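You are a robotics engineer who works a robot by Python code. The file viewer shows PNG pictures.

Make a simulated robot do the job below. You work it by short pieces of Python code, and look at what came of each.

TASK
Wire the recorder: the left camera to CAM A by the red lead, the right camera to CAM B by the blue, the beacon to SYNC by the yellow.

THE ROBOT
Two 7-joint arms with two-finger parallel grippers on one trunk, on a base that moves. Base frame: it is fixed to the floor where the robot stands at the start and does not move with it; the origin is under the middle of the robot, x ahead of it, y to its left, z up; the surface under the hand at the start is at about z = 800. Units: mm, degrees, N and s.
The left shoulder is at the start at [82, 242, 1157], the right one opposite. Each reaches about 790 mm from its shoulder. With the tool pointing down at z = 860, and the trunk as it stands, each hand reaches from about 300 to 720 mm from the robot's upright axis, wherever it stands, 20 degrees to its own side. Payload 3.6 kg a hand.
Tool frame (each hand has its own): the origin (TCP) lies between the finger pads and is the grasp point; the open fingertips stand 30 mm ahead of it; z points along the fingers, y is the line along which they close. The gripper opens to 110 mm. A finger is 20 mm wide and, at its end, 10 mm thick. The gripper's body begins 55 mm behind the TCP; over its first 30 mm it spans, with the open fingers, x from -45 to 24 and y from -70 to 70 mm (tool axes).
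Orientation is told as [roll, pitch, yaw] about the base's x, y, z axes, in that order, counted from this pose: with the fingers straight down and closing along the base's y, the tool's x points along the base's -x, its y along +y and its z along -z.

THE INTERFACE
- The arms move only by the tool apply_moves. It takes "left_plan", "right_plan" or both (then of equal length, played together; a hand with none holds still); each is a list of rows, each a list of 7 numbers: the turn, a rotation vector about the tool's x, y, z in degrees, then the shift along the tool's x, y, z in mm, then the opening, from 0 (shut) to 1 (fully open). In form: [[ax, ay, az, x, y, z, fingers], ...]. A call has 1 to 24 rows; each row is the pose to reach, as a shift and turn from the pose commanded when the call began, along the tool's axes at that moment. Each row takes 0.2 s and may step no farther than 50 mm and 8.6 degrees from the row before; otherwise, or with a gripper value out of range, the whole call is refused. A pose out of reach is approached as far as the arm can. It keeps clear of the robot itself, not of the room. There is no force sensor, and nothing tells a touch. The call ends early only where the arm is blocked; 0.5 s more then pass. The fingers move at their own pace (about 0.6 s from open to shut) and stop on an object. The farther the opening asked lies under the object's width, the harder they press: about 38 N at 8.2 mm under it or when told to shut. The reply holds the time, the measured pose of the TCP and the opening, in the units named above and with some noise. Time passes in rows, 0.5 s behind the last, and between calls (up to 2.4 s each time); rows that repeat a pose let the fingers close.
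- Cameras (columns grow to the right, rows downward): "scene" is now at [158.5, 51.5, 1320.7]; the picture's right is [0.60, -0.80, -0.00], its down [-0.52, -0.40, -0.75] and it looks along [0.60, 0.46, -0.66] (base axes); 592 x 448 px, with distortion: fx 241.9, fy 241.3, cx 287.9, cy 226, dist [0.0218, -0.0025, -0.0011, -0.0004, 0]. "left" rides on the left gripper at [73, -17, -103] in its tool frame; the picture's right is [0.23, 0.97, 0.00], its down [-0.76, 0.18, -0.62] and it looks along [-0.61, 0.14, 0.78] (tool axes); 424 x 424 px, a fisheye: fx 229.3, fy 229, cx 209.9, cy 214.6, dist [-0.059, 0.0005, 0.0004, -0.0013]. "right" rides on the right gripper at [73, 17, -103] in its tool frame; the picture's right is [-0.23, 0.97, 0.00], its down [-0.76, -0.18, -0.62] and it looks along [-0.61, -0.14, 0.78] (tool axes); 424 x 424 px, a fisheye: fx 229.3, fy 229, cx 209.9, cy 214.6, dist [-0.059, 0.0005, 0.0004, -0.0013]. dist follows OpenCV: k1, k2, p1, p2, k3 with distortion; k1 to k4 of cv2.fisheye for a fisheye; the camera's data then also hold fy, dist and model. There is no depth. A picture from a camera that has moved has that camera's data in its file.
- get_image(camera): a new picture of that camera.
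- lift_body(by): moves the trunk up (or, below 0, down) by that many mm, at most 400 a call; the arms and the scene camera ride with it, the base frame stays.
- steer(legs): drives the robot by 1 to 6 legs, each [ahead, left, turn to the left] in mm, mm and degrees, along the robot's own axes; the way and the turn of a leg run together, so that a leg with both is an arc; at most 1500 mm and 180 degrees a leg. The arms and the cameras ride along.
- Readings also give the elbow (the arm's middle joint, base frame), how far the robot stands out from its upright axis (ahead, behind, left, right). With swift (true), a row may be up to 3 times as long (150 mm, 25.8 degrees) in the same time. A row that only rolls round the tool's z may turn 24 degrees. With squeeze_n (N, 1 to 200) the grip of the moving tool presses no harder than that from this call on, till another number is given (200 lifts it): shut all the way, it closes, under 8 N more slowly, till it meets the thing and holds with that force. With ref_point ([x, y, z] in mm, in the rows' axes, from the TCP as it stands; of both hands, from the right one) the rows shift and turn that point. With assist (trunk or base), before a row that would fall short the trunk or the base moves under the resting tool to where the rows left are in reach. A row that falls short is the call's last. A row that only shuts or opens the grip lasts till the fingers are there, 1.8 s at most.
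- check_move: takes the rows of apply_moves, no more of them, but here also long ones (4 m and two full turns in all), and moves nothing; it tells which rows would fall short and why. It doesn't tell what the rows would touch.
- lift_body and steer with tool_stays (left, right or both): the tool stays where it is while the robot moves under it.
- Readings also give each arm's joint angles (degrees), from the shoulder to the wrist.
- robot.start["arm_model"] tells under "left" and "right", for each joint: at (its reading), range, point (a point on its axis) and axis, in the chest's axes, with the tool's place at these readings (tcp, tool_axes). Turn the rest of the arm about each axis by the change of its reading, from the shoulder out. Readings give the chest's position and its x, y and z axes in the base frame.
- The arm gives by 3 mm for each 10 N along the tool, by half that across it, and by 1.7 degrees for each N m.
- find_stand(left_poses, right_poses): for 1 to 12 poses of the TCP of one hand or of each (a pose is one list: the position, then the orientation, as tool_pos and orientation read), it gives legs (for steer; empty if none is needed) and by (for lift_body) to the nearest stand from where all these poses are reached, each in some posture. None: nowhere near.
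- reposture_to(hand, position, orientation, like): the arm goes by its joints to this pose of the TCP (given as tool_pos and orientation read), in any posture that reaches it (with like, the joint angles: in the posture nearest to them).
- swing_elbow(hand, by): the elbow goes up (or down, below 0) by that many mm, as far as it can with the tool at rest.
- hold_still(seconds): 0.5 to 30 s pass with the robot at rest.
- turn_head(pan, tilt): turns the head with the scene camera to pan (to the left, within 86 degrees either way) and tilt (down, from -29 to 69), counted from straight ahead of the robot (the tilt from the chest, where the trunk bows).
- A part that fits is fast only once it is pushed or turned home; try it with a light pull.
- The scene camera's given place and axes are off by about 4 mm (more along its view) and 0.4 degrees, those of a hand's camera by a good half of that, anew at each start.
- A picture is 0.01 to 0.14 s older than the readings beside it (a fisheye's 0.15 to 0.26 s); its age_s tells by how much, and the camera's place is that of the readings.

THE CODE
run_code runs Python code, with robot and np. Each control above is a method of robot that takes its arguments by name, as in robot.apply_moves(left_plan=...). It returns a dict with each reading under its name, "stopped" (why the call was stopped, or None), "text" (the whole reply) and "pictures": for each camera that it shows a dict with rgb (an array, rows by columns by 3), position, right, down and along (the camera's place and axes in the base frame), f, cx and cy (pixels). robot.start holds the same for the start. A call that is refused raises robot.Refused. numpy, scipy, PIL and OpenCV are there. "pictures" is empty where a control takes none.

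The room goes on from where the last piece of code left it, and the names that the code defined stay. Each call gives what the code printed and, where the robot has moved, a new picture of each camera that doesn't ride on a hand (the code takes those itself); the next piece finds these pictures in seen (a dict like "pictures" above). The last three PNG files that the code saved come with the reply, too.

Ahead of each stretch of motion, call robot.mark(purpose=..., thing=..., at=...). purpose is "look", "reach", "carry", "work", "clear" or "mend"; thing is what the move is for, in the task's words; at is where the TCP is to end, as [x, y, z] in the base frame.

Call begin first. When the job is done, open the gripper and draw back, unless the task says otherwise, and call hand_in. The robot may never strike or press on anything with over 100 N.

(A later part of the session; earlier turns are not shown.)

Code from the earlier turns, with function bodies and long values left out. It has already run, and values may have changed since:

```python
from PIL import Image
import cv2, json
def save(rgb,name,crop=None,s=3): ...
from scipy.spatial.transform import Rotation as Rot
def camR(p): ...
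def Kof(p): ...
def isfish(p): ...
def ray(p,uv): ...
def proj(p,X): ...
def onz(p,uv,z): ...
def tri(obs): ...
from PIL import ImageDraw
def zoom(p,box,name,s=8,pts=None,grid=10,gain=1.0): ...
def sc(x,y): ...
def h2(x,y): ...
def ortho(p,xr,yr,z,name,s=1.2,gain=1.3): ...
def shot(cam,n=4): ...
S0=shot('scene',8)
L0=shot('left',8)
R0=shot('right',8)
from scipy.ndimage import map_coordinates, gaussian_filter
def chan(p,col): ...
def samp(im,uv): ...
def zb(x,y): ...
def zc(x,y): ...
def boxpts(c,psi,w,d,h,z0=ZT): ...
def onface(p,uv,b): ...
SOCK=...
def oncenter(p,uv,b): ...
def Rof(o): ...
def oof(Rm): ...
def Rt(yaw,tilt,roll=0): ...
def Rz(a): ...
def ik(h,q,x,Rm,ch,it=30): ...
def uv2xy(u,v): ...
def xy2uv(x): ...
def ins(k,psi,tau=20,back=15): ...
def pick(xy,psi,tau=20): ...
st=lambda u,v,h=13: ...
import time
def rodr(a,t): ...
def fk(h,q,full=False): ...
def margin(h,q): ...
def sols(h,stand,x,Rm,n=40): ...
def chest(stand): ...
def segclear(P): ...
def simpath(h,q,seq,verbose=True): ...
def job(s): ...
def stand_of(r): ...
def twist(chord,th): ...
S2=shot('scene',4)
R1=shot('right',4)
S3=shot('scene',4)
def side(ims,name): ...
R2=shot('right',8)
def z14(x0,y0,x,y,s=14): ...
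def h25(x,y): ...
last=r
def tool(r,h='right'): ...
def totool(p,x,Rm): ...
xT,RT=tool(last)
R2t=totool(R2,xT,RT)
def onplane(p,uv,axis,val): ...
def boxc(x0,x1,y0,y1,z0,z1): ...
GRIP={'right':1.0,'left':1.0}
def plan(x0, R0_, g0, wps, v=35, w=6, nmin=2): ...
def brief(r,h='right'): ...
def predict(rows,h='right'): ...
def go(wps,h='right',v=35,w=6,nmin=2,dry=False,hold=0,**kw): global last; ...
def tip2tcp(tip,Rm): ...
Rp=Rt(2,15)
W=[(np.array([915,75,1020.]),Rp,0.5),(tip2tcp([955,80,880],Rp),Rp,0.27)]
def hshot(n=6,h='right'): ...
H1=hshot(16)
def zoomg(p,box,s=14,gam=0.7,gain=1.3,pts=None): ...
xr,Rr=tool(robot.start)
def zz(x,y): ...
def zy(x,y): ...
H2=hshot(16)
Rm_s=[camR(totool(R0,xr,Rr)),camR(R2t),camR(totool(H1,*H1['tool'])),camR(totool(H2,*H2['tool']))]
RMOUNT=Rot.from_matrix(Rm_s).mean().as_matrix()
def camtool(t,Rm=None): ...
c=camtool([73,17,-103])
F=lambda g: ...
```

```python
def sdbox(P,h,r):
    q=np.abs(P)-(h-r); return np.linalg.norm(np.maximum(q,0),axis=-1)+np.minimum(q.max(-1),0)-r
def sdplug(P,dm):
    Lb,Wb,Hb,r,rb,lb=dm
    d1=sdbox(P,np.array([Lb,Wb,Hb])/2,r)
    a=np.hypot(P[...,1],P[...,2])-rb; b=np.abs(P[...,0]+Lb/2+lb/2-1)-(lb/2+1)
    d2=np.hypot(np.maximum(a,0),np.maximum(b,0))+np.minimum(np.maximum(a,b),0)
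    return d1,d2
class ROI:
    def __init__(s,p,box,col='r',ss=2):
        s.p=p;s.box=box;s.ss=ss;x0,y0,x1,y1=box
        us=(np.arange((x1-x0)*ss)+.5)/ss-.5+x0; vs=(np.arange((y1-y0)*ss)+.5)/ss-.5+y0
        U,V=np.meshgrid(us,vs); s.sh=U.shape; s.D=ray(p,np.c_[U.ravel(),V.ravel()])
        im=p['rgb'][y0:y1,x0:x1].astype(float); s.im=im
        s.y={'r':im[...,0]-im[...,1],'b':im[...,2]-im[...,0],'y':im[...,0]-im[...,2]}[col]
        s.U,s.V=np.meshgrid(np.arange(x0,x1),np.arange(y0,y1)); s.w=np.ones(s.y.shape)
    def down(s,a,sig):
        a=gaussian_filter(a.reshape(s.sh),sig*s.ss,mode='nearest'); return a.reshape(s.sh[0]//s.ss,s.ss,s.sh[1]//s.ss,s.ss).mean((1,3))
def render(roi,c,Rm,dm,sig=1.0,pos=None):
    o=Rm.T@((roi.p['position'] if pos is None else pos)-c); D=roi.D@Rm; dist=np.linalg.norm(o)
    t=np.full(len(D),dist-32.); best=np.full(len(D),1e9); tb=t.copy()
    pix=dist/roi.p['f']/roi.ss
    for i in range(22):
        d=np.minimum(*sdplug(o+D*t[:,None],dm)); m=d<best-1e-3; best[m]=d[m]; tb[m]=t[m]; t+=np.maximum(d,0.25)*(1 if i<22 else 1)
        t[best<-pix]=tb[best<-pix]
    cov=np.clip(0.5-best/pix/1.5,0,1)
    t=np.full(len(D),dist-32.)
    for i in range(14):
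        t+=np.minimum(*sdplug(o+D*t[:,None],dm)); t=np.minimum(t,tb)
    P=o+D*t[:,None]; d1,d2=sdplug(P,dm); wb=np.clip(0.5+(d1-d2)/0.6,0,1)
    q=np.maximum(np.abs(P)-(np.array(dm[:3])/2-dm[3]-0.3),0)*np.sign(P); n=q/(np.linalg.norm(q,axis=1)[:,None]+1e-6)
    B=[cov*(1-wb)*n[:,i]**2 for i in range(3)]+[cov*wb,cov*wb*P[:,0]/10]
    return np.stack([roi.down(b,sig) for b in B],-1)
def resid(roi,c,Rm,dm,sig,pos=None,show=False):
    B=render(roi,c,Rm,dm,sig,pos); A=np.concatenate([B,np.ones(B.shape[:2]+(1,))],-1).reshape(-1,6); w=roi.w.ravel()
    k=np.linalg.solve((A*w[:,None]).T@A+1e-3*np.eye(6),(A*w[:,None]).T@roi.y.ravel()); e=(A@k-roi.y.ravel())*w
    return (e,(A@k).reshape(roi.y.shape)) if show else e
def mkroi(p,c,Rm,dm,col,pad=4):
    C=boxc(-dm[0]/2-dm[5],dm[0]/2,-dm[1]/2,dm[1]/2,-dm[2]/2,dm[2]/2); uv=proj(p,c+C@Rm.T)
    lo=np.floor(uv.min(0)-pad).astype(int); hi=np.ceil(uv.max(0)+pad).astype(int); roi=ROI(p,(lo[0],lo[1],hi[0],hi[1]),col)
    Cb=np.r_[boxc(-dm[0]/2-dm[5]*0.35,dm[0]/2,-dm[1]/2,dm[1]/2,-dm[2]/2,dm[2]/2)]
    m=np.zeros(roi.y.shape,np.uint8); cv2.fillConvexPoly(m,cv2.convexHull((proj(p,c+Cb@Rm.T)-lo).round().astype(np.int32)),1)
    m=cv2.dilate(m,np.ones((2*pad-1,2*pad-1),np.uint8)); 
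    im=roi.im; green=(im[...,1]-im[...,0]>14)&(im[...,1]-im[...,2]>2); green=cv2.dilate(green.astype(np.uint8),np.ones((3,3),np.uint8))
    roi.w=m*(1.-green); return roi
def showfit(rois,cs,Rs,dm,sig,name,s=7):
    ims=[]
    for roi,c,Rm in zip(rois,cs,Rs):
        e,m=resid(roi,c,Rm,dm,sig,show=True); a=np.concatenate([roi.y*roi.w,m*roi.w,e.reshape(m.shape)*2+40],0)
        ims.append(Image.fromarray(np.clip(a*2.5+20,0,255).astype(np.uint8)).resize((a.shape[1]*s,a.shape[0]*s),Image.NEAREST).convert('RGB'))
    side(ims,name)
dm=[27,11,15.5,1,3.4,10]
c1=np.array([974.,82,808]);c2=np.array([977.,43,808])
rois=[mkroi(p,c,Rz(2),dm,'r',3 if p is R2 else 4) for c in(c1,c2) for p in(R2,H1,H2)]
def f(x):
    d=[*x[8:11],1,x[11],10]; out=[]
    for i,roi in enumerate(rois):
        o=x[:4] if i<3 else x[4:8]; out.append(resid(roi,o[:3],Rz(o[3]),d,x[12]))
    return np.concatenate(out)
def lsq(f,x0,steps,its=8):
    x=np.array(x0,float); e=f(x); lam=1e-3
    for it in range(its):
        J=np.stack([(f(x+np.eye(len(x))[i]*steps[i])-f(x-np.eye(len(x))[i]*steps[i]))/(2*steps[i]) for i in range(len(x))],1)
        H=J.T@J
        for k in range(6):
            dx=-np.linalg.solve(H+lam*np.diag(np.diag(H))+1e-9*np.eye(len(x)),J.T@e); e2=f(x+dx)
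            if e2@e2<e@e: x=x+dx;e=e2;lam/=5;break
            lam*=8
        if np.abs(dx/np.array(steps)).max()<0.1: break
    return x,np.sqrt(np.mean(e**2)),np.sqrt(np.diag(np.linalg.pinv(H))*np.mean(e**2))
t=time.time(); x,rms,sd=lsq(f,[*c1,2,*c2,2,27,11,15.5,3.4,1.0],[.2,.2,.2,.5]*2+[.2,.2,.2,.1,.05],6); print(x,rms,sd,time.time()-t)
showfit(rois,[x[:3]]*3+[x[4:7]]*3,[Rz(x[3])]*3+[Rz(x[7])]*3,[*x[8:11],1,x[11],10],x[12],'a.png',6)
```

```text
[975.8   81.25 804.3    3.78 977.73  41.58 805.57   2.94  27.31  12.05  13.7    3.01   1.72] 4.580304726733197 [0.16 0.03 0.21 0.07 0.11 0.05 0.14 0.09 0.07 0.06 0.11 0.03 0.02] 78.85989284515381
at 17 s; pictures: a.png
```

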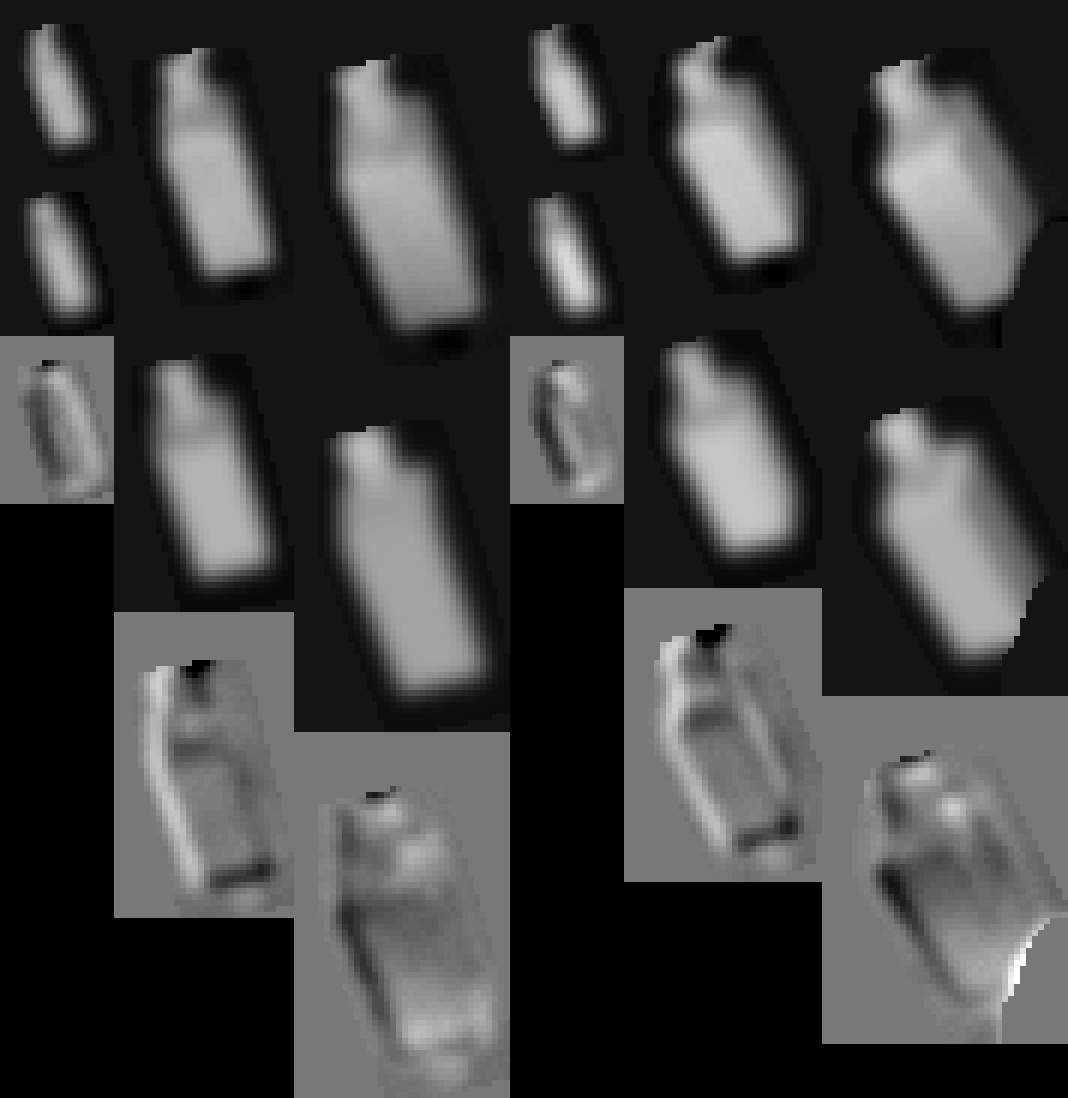

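```python
def lum(p): return p['rgb'].astype(float)@np.array([.299,.587,.114])
def zl(p,box,s=14,pts=None,lo=None,hi=None):
    Y=lum(p); x0,y0,x1,y1=box; c=Y[y0:y1,x0:x1]; lo=np.percentile(c,0.2) if lo is None else lo; hi=np.percentile(c,99) if hi is None else hi
    g=np.clip((Y-lo)/(hi-lo)*255,0,255).astype(np.uint8); return zoom(np.stack([g]*3,-1),box,None,s,pts=pts)
side([zl(H2,(135,125,225,195),10,hi=125),zl(H1,(152,112,225,175),9,hi=125)],'a.png')
side([zl(S2,(310,350,345,395),15),zl(S2,(405,330,445,365),15),zl(S3,(195,318,225,352),15)],'b.png')
def rectify(p,k,psi,w=40,h=30,s=10):
    n=Rz(psi)[:,0];l=Rz(psi)[:,1]; a,b=np.meshgrid(np.arange(-w/2,w/2,1/s),np.arange(-h/2,h/2,1/s))
    uv=proj(p,k[None]-a.reshape(-1,1)*l-b.reshape(-1,1)*np.array([0,0,1.])).reshape(*a.shape,2).astype(np.float32)
    Y=cv2.remap(lum(p).astype(np.float32),uv[...,0],uv[...,1],cv2.INTER_CUBIC); Y=np.clip(Y/np.percentile(Y,95)*230,0,255).astype(np.uint8)
    im=Image.fromarray(np.stack([Y]*3,-1)); d=ImageDraw.Draw(im)
    for i in range(-int(w/2)//5*5,int(w/2)+1,5): d.line([(i+w/2)*s,0,(i+w/2)*s,8 if i else 16],fill=(255,0,0))
    for i in range(-int(h/2)//5*5,int(h/2)+1,5): d.line([0,(i+h/2)*s,8 if i else 16,(i+h/2)*s],fill=(255,0,0))
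    return im
PSI={'A':13,'B':13,'D':13,'S':13,'lc':50,'rc':31.8,'bc':5.8}
def grid(rows,name):
    W=max(sum(i.width for i in r) for r in rows);H=sum(max(i.height for i in r) for r in rows); im=Image.new('RGB',(W,H));y=0
    for r in rows:
        x=0
        for i in r: im.paste(i,(x,y)); x+=i.width
        y+=max(i.height for i in r)
    im.save(name)
grid([[rectify(S0,SOCK[k],PSI[k]) for k in('A','lc','rc','bc')],[rectify(S3,SOCK[k],PSI[k]) for k in('A','B','S','lc')],[rectify(R1,SOCK[k],PSI[k]) for k in('D','S')]+[rectify(S2,SOCK[k],PSI[k]) for k in('A','lc')]],'c.png')
```

```text
at 17 s; pictures: a.png, b.png, c.png
```

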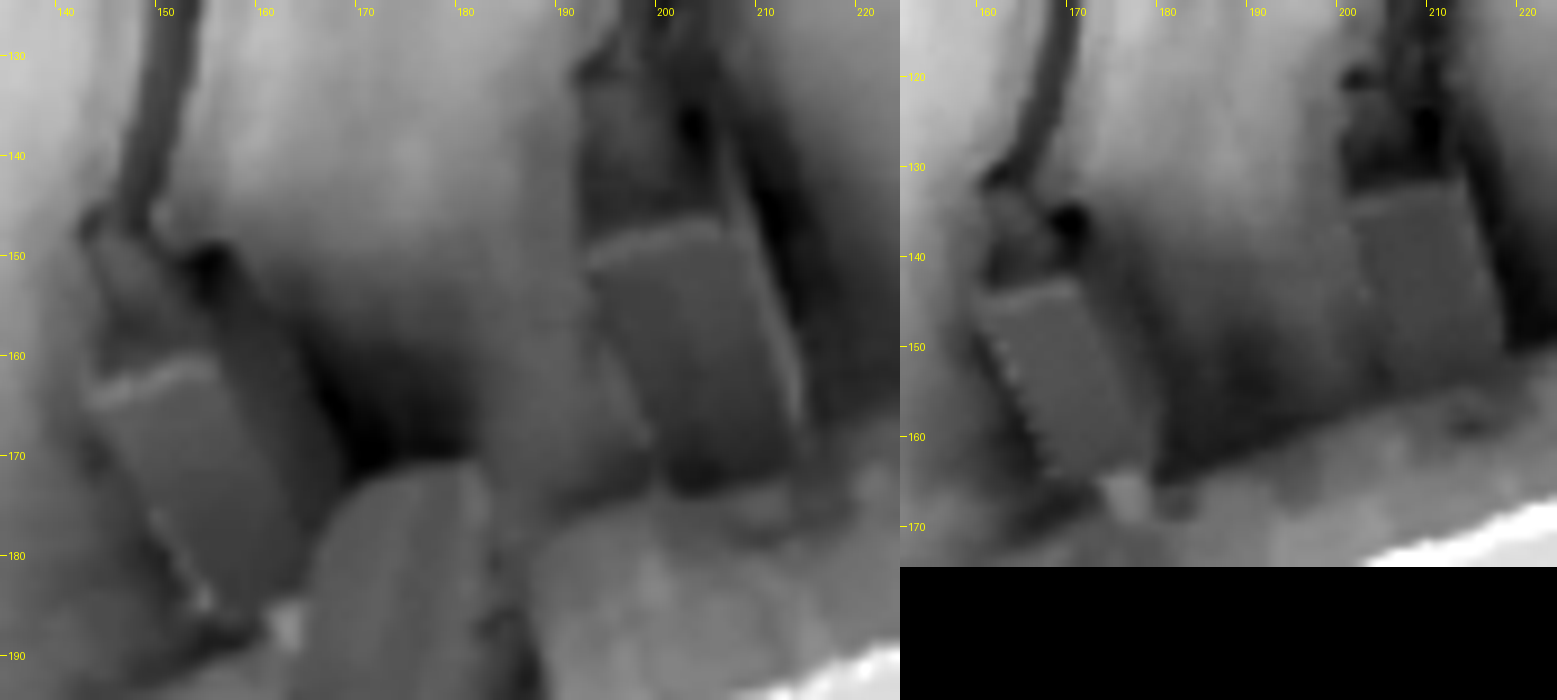

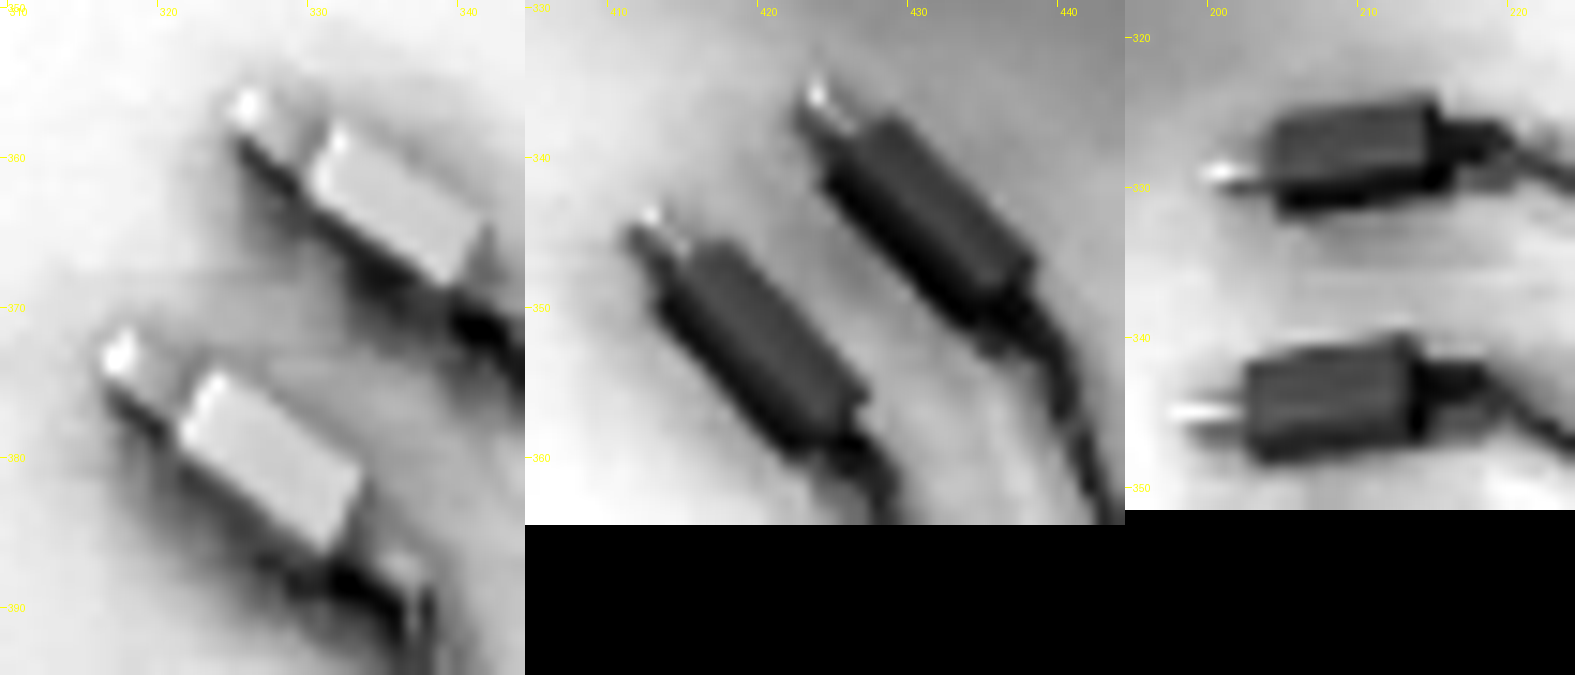

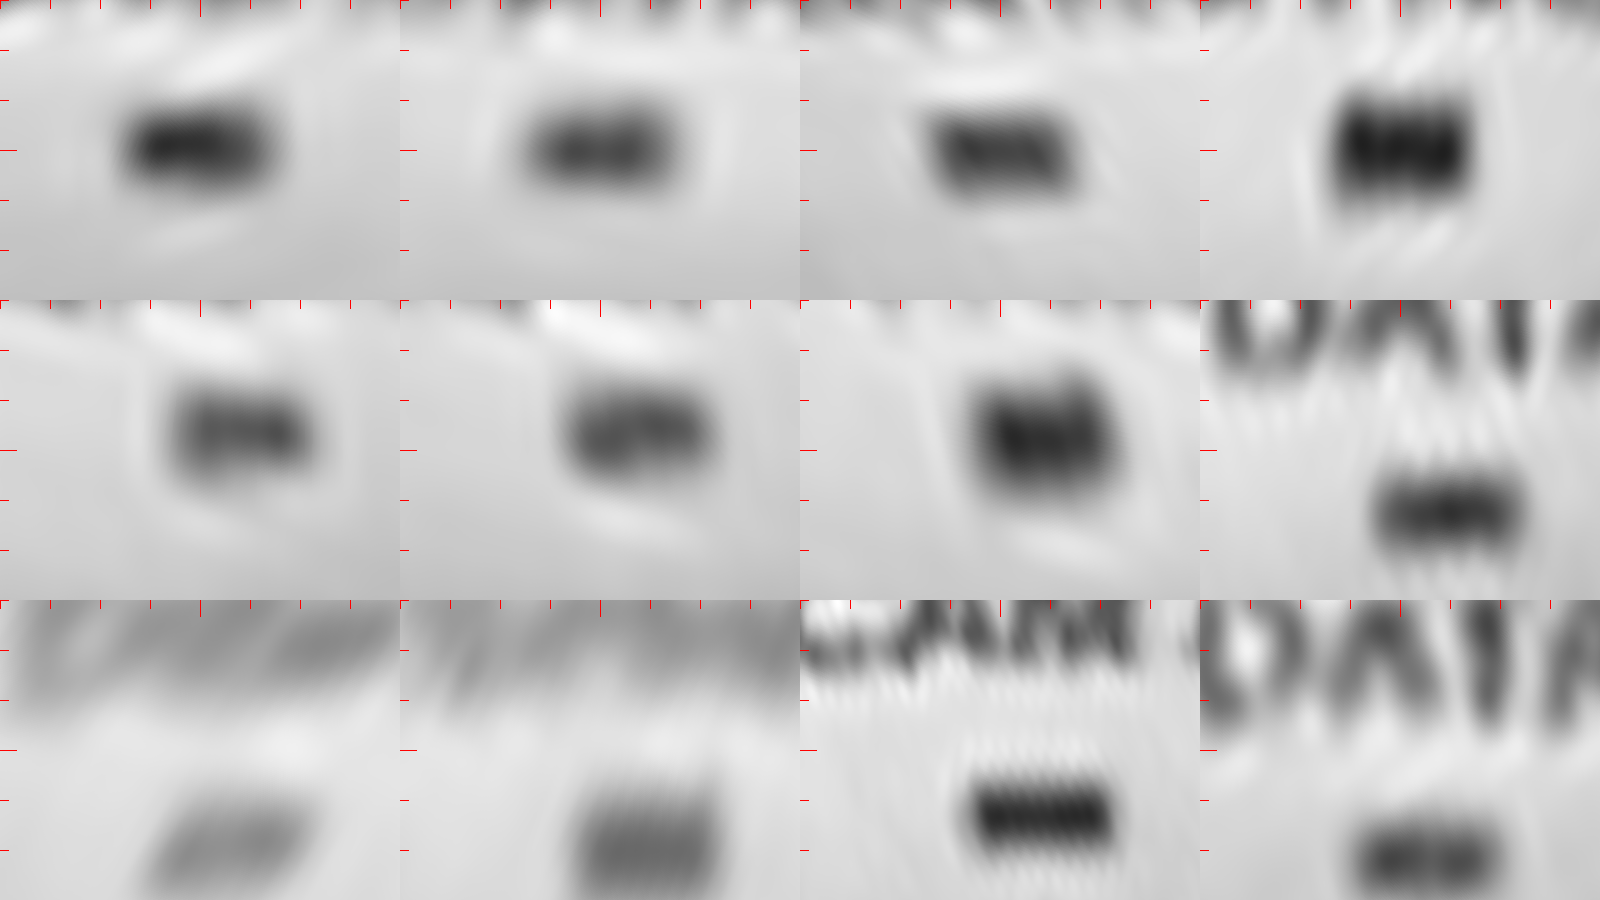

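```python
CAMT=np.array([73.7,18.0,-104.2])
def camtoolpose(p):
    Rm=camR(p)@RMOUNT.T; return p['position']-Rm@CAMT,Rm
# reconstruct the commanded pose
def compose(pose,frm,to):
    return pose[0]+pose[1]@frm[1].T@(to[0]-frm[0]), pose[1]@frm[1].T@to[1]
cmd=(np.array([878.4,51.8,1110.]),Rof([0,-20,-0.6]))
for p in(R2,): print('R2',camtoolpose(p)[0]-cmd[0],oof(camtoolpose(p)[1])-oof(cmd[1]))
cmd=compose(cmd,(xT,RT),W[-1][:2]); print('H1',camtoolpose(H1)[0]-cmd[0],oof(camtoolpose(H1)[1])-oof(cmd[1]))
cmd=compose(cmd,H1['tool'],(tip2tcp([969,82,838],Rp),Rp)); print('H2',camtoolpose(H2)[0]-cmd[0],oof(camtoolpose(H2)[1])-oof(cmd[1]))
CMD=cmd; print(last['pictures'].keys())
OFF=camtoolpose(H2)[0]-CMD[0]   # actual(camera frame) minus commanded
LOG=[]
def tipof(pose): return pose[0]+pose[1][:,2]*30
def mv(wps,v=35,w=6,nmin=2,dry=False,hold=0,n=6,rows_fn=None,**kw):
    """wps: (fingertip centre, R, gap mm) in the camera-consistent frame"""
    global last,CMD
    ww=[(tip2tcp(a[0],a[1])-OFF,a[1],a[2]/110.) for a in wps]
    rows=plan(CMD[0],CMD[1],GRIP['right'],ww,v,w,nmin); rows+=[rows[-1]]*hold
    if dry:
        print(len(rows),'rows'); predict(rows); print(robot.check_move(right_plan=rows)['text']); return
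    return play(rows,n,**kw)
def play(rows,n=6,**kw):
    global last,CMD
    last=robot.apply_moves(right_plan=rows,**kw); GRIP['right']=rows[-1][6]
    CMD=(CMD[0]+CMD[1]@np.array(rows[-1][3:6]),CMD[1]@Rot.from_rotvec(rows[-1][:3],degrees=True).as_matrix())
    p=hshot(n); a=camtoolpose(p); p['pose']=a; p['cmd']=CMD; p['gap']=last['right_finger_gap']; LOG.append(p)
    print('t',last['t'],'stop',last['stopped'],'tip',tipof(a),'ori',oof(a[1]),'gap',p['gap'],'| cam-cmd',a[0]-CMD[0],oof(a[1])-oof(CMD[1]),'read-cmd',p['tool'][0]-CMD[0])
    print('   q',last['right_joint angles'],'elb',last['right_elbow'])
    extra=[l for l in last['text'].split('\n') if ':' not in l or l.split(':')[0] not in last]
    if extra: print(extra)
    return p
print(tipof(camtoolpose(H2)),OFF)
Rp=Rt(4,8)
mv([([972.5,83,826],Rp,30),([972.5,83,815],Rp,30)],v=12,dry=True)
```

```text
R2 [ 4.41 -1.48 -1.98] [-0.07 -0.01  0.03]
H1 [ 3.55 -0.41 -1.99] [-0.41  0.17  0.27]
H2 [ 3.41 -0.38 -2.78] [ 0.03 -0.09 -0.15]
dict_keys([])
[971.86  83.48 834.91] [ 3.41 -0.38 -2.78]
3 rows
pred q [ 59.  63. -76.  48. 107. -67.  33.] err 0.0 min margin 46 min clr 133 elbow [ 682.   30. 1158.]
every row is in reach
at 17 s; pictures: scene
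```

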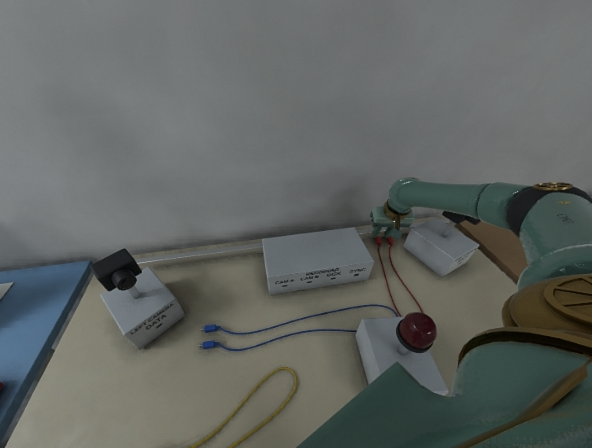

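```python
robot.mark(purpose="reach",thing="red lead's first plug",at=[965,87,840])
H3=mv([([972.3,86.5,823],Rp,30),([972.5,87,808.5],Rp,30)],v=12,n=12)
save(H3['rgb'],'a.png',s=2); zoomg(H3,(135,120,255,215),12).save('b.png')
```

```text
t 18.5 stop None tip [972.19  86.06 809.14] ori [-0.11 -8.15  3.78] gap 30.0 | cam-cmd [ 3.01 -1.26 -2.14] [-0.11 -0.15 -0.22] read-cmd [ 0.67 -1.89 -1.09]
   q [58.1, 62.6, -75.9, 48.2, 106.3, -66.4, 33.3] elb [682.1, 34.2, 1151.2]
at 19 s; pictures: scene, a.png, b.png
```

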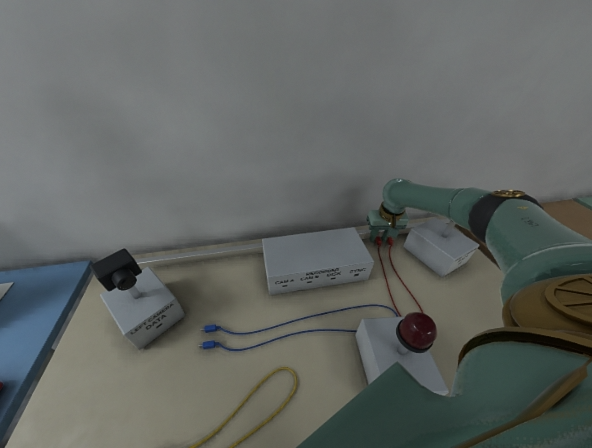

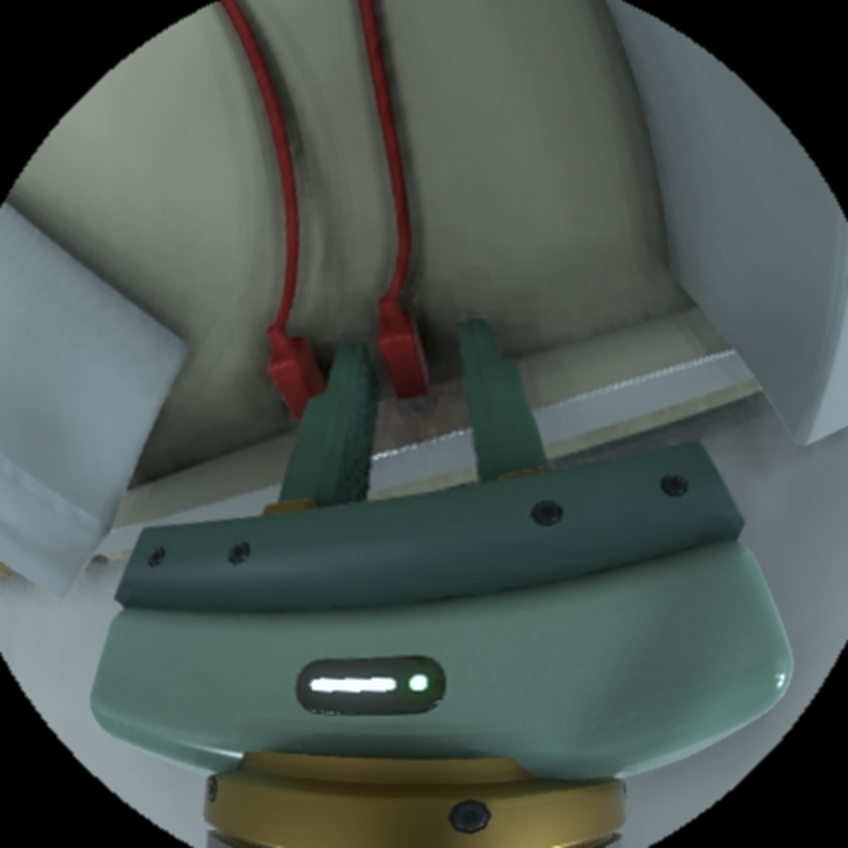

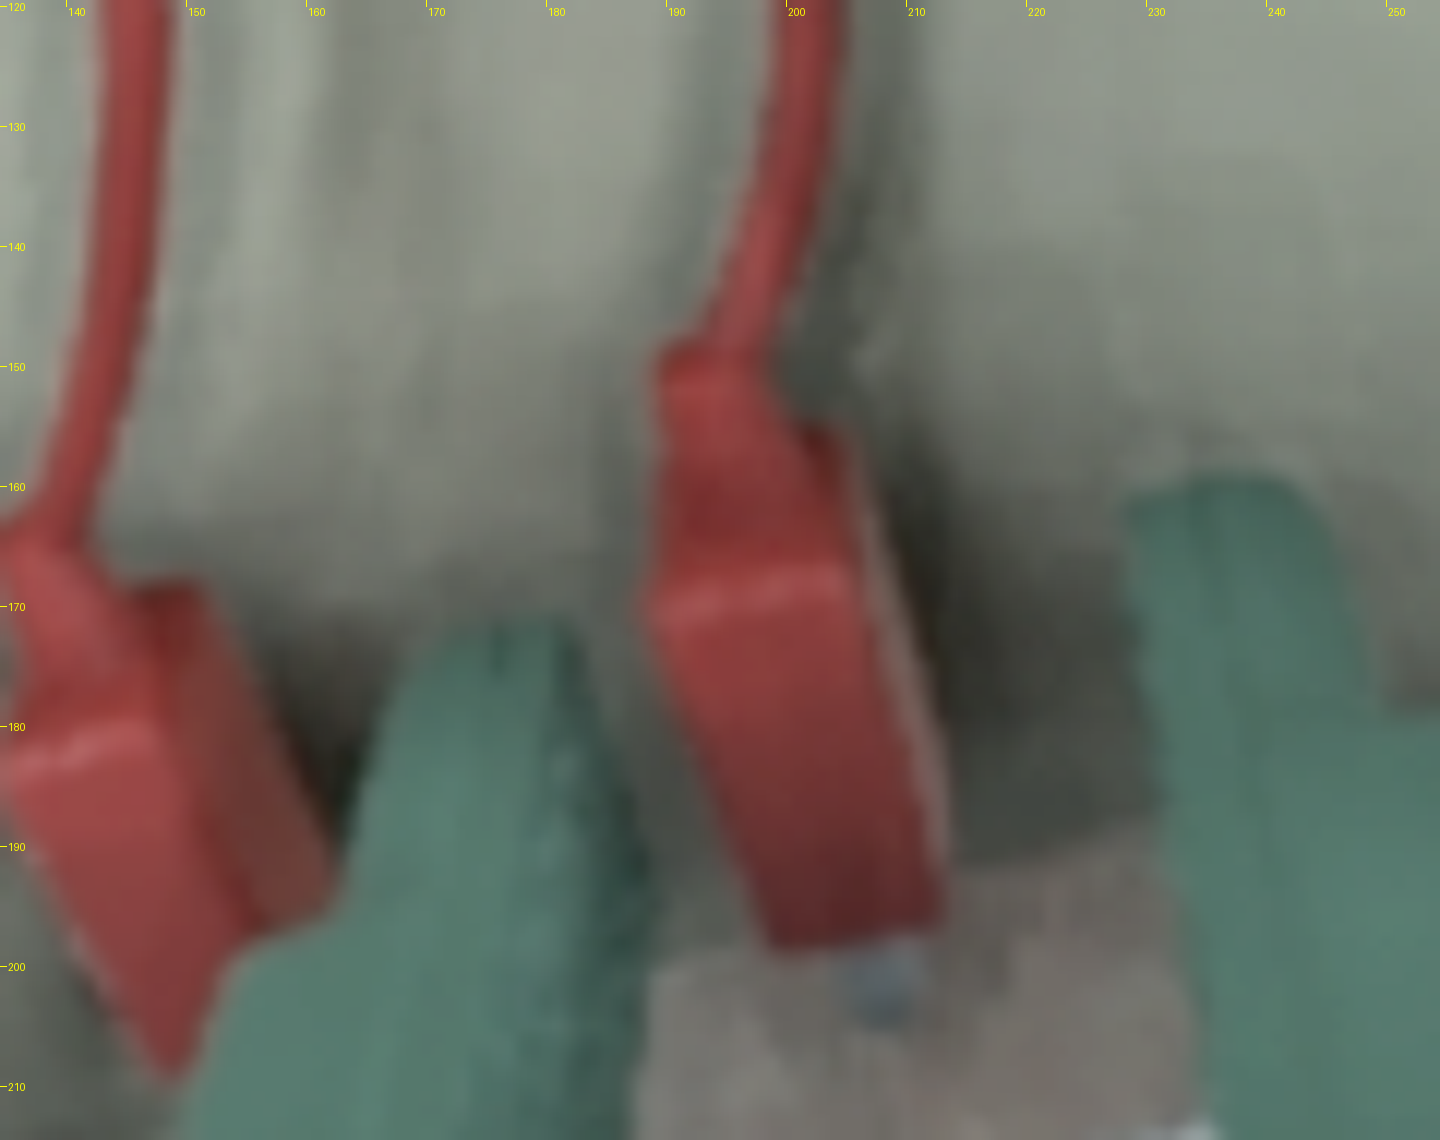

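```python
print(tri([(H1,(206.8,132.9)),(H2,(200,148.0)),(H3,(196.6,168.0))]))
print(tri([(H1,(213.3,155.2)),(H2,(208,173.3)),(H3,(205.7,198.1))]))
print('box corner',tri([(H1,h2(256,279)),(H2,h2(211,314)),(H3,h2(189,347))]))
for zt in(811,813,815):
    print(zt,[onz(H3,a,zt).round(1) for a in[(188,169.7),(205.5,166),(213,197),(198.5,199.2)]])
print('bottom rear',[onz(H3,(204.8,154.8),z).round(1) for z in(796,798,800)])
print('rail',[(onz(H3,a,798).round(1),xy2uv(onz(H3,a,798))) for a in[(189,200),(215,192),(230,187.5)]])
print('tip',[(onz(H3,(208,205.5),z).round(1),xy2uv(onz(H3,(208,205.5),z))) for z in(808,811)])
```

```text
(array([956.84,  81.54, 819.21]), [array([-0.8, -1. ]), array([ 0.2, -0.2]), array([0.9, 1.7])])
(array([993.71,  80.97, 806.01]), [array([-1.3, -0.5]), array([ 0.8, -0.4]), array([0.9, 1.1])])
box corner (array([950.86,   6.19, 807.64]), [array([-0.2, -0.5]), array([0.2, 0.1]), array([0. , 0.5])])
811 [array([961.3,  74.3, 811. ]), array([960.6,  85.8, 811. ]), array([987.9,  86.5, 811. ]), array([988.,  76., 811.])]
813 [array([960. ,  74.7, 813. ]), array([959.3,  86.1, 813. ]), array([986.1,  86.7, 813. ]), array([986.2,  76.4, 813. ])]
815 [array([958.6,  75.1, 815. ]), array([957.9,  86.3, 815. ]), array([984.3,  86.9, 815. ]), array([984.4,  76.7, 815. ])]
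bottom rear [array([961.3,  85.5, 796. ]), array([960.1,  85.7, 798. ]), array([958.9,  85.8, 800. ])]
rail [(array([999.2,  66. , 798. ]), array([ 988.4 , -160.45])), (array([994.7,  87.5, 798. ]), array([ 988.92, -138.48])), (array([992.3,  99.4, 798. ]), array([ 989.22, -126.32]))]
tip [(array([998.4,  81.2, 808. ]), array([ 991.09, -145.48])), (array([995.5,  81.6, 811. ]), array([ 988.36, -144.43]))]
at 19 s; pictures: none, as the robot has not moved
```

```python
robot.mark(purpose="work",thing="red lead's first plug (tip it flat)",at=[962,106,845])
t0=tipof((CMD[0]+OFF,CMD[1])); dl=Rz(101)[:,0]; up=np.array([0,0,1.])
H4=mv([(t0+dl*4,Rp,30),(t0+dl*12+up*4.5,Rp,30),(t0+dl*19+up*5.5,Rp,30)],v=3.2,n=12)
save(H4['rgb'],'a.png',s=2); zoomg(H4,(135,120,255,215),12).save('b.png')
```

```text
t 20.3 stop None tip [968.69 105.28 815.86] ori [-0.12 -8.1   3.88] gap 30.0 | cam-cmd [ 3.17 -0.69 -0.93] [-0.12 -0.1  -0.12] read-cmd [ 1.2  -1.94  0.01]
   q [59.0, 63.3, -76.6, 53.1, 104.1, -67.2, 38.7] elb [684.8, 29.2, 1155.7]
at 20 s; pictures: scene, a.png, b.png
```

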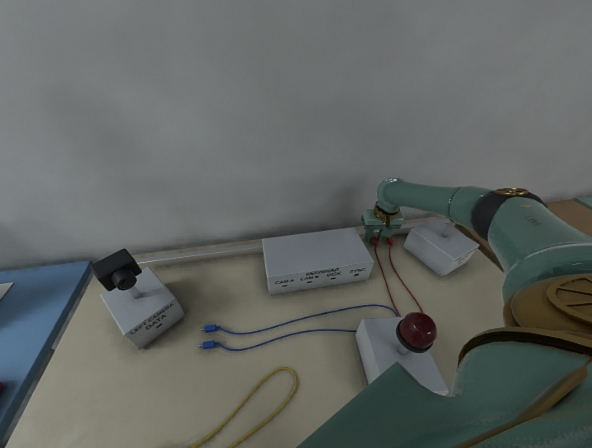

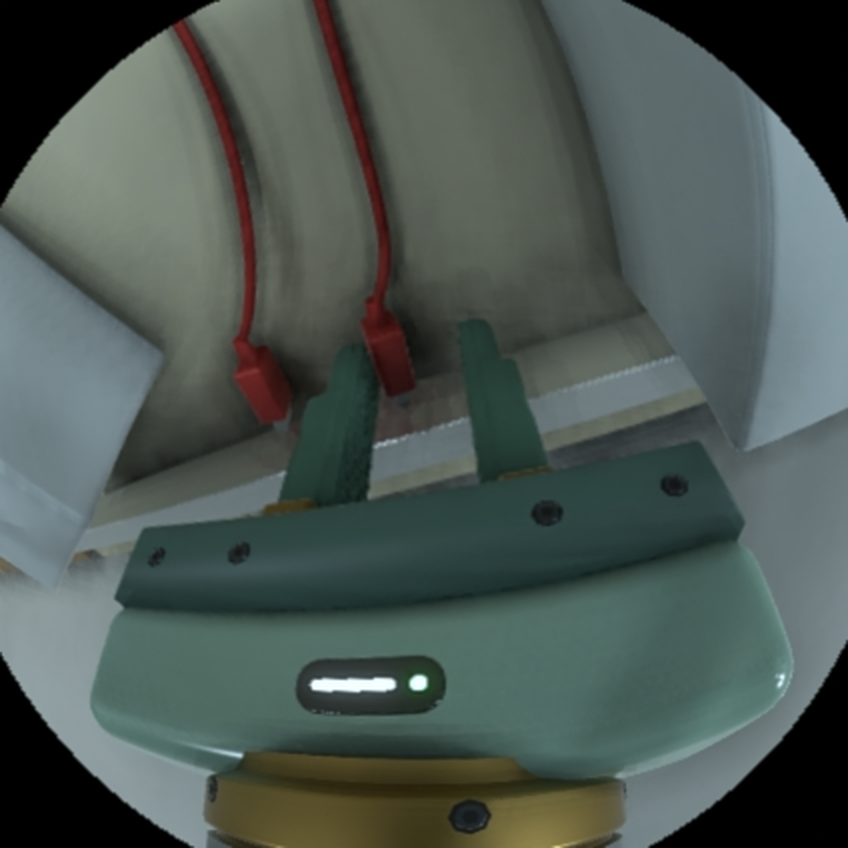

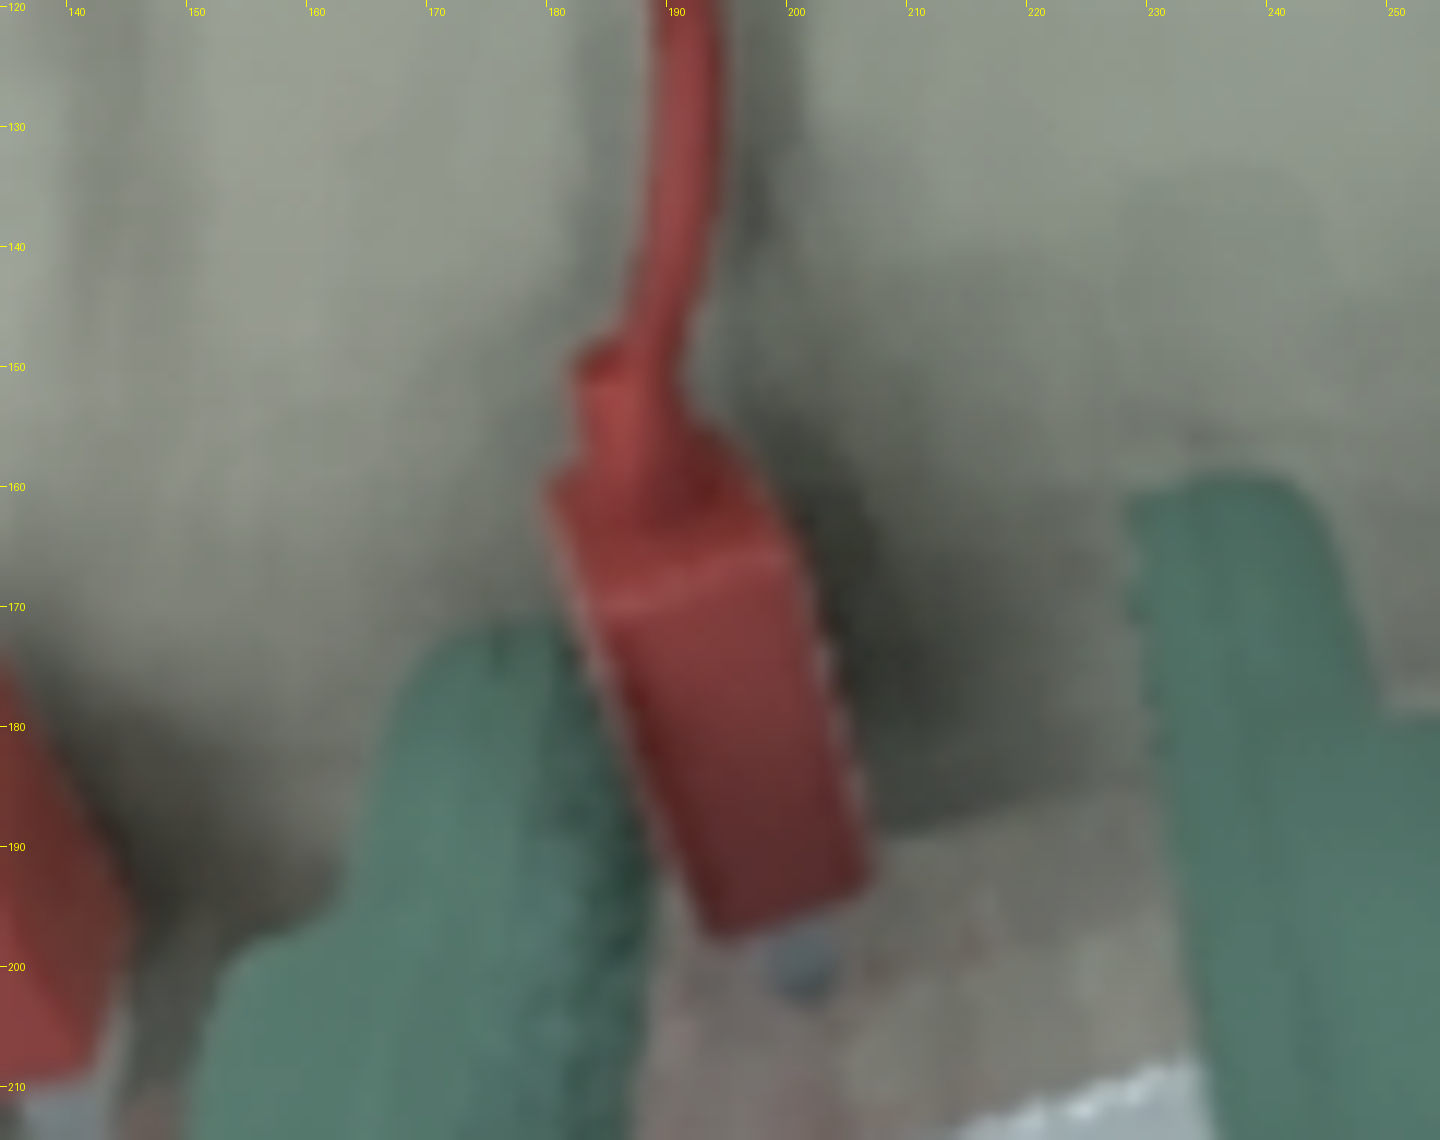

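```python
H4=hshot(20)|{'pose':H4['pose']}
side([zoomg(H4,(110,160,160,225),14),zl(H4,(110,160,160,225),14,hi=120)],'a.png')
side([zoomg(H4,(170,140,220,210),14),zl(H4,(170,140,220,210),14,hi=110)],'b.png')
```

```text
at 20 s; pictures: a.png, b.png
```

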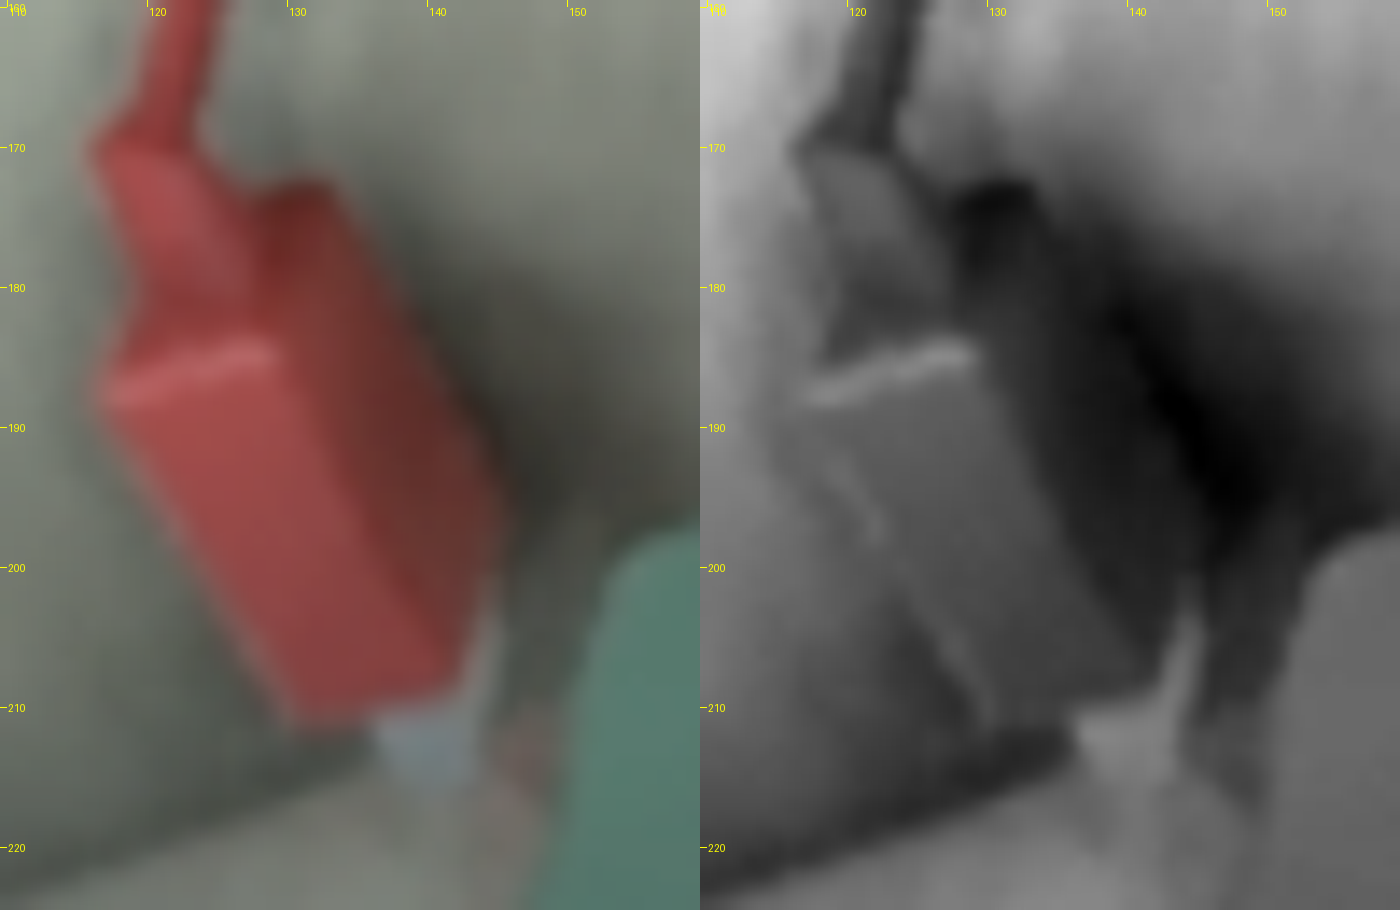

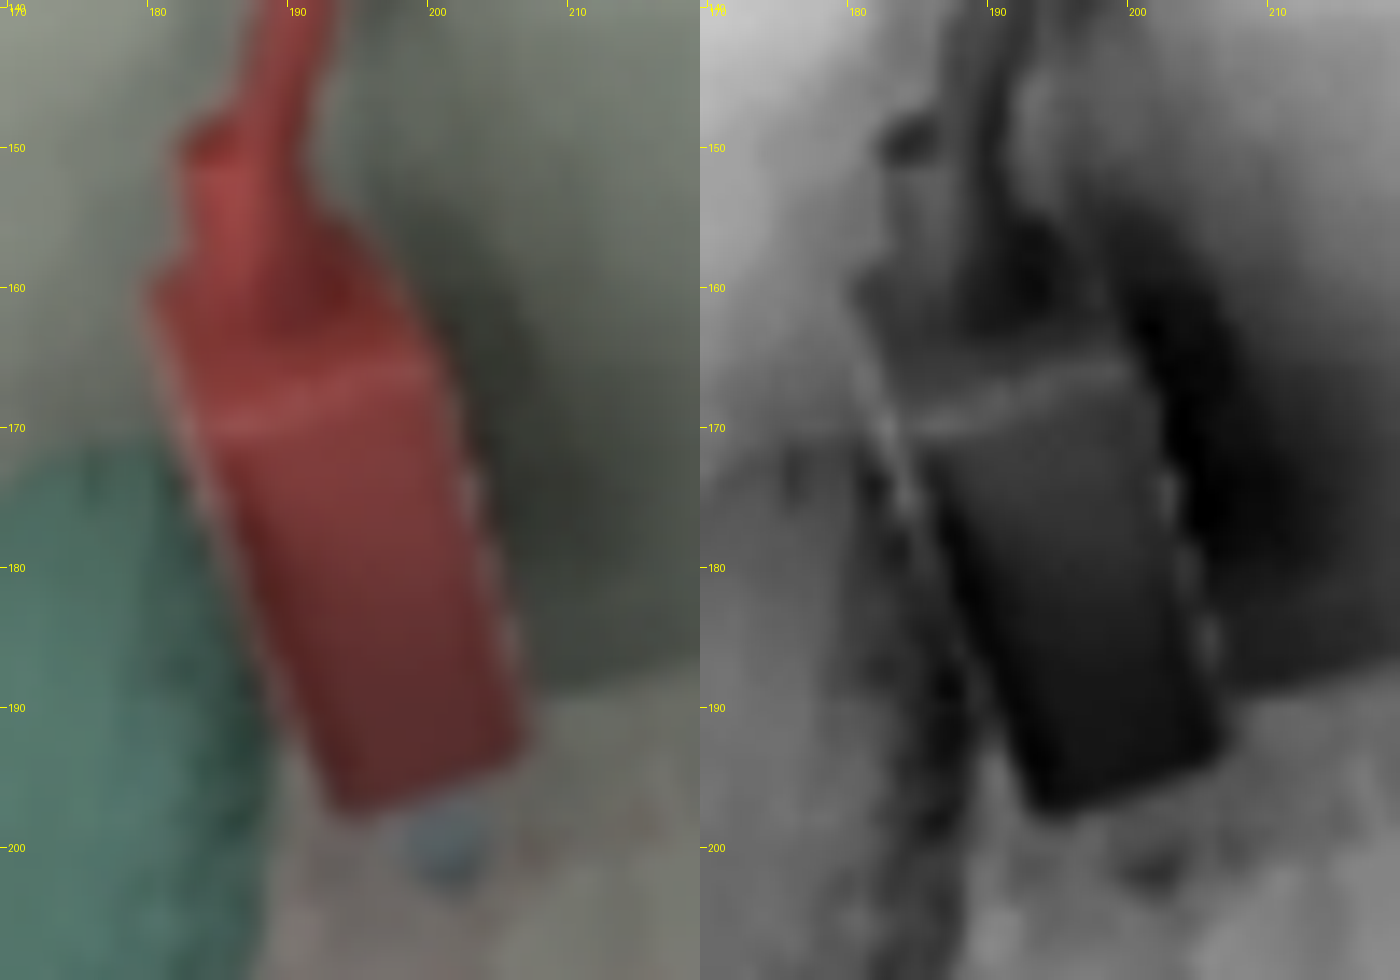

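```python
t0=tipof((CMD[0]+OFF,CMD[1]))
H5=mv([(t0+dl*10+up*3.4,Rp,30)],v=3.2,n=12)
save(H5['rgb'],'a.png',s=2); zoomg(H5,(135,120,255,215),12).save('b.png')
```

```text
t 21.9 stop None tip [966.36 113.93 816.94] ori [-0.14 -8.08  3.88] gap 30.0 | cam-cmd [ 2.75 -1.84 -3.24] [-0.14 -0.08 -0.12] read-cmd [ 1.7  -0.36  0.41]
   q [59.6, 63.5, -76.8, 55.2, 103.2, -67.9, 41.2] elb [685.8, 28.1, 1159.9]
at 22 s; pictures: scene, a.png, b.png
```

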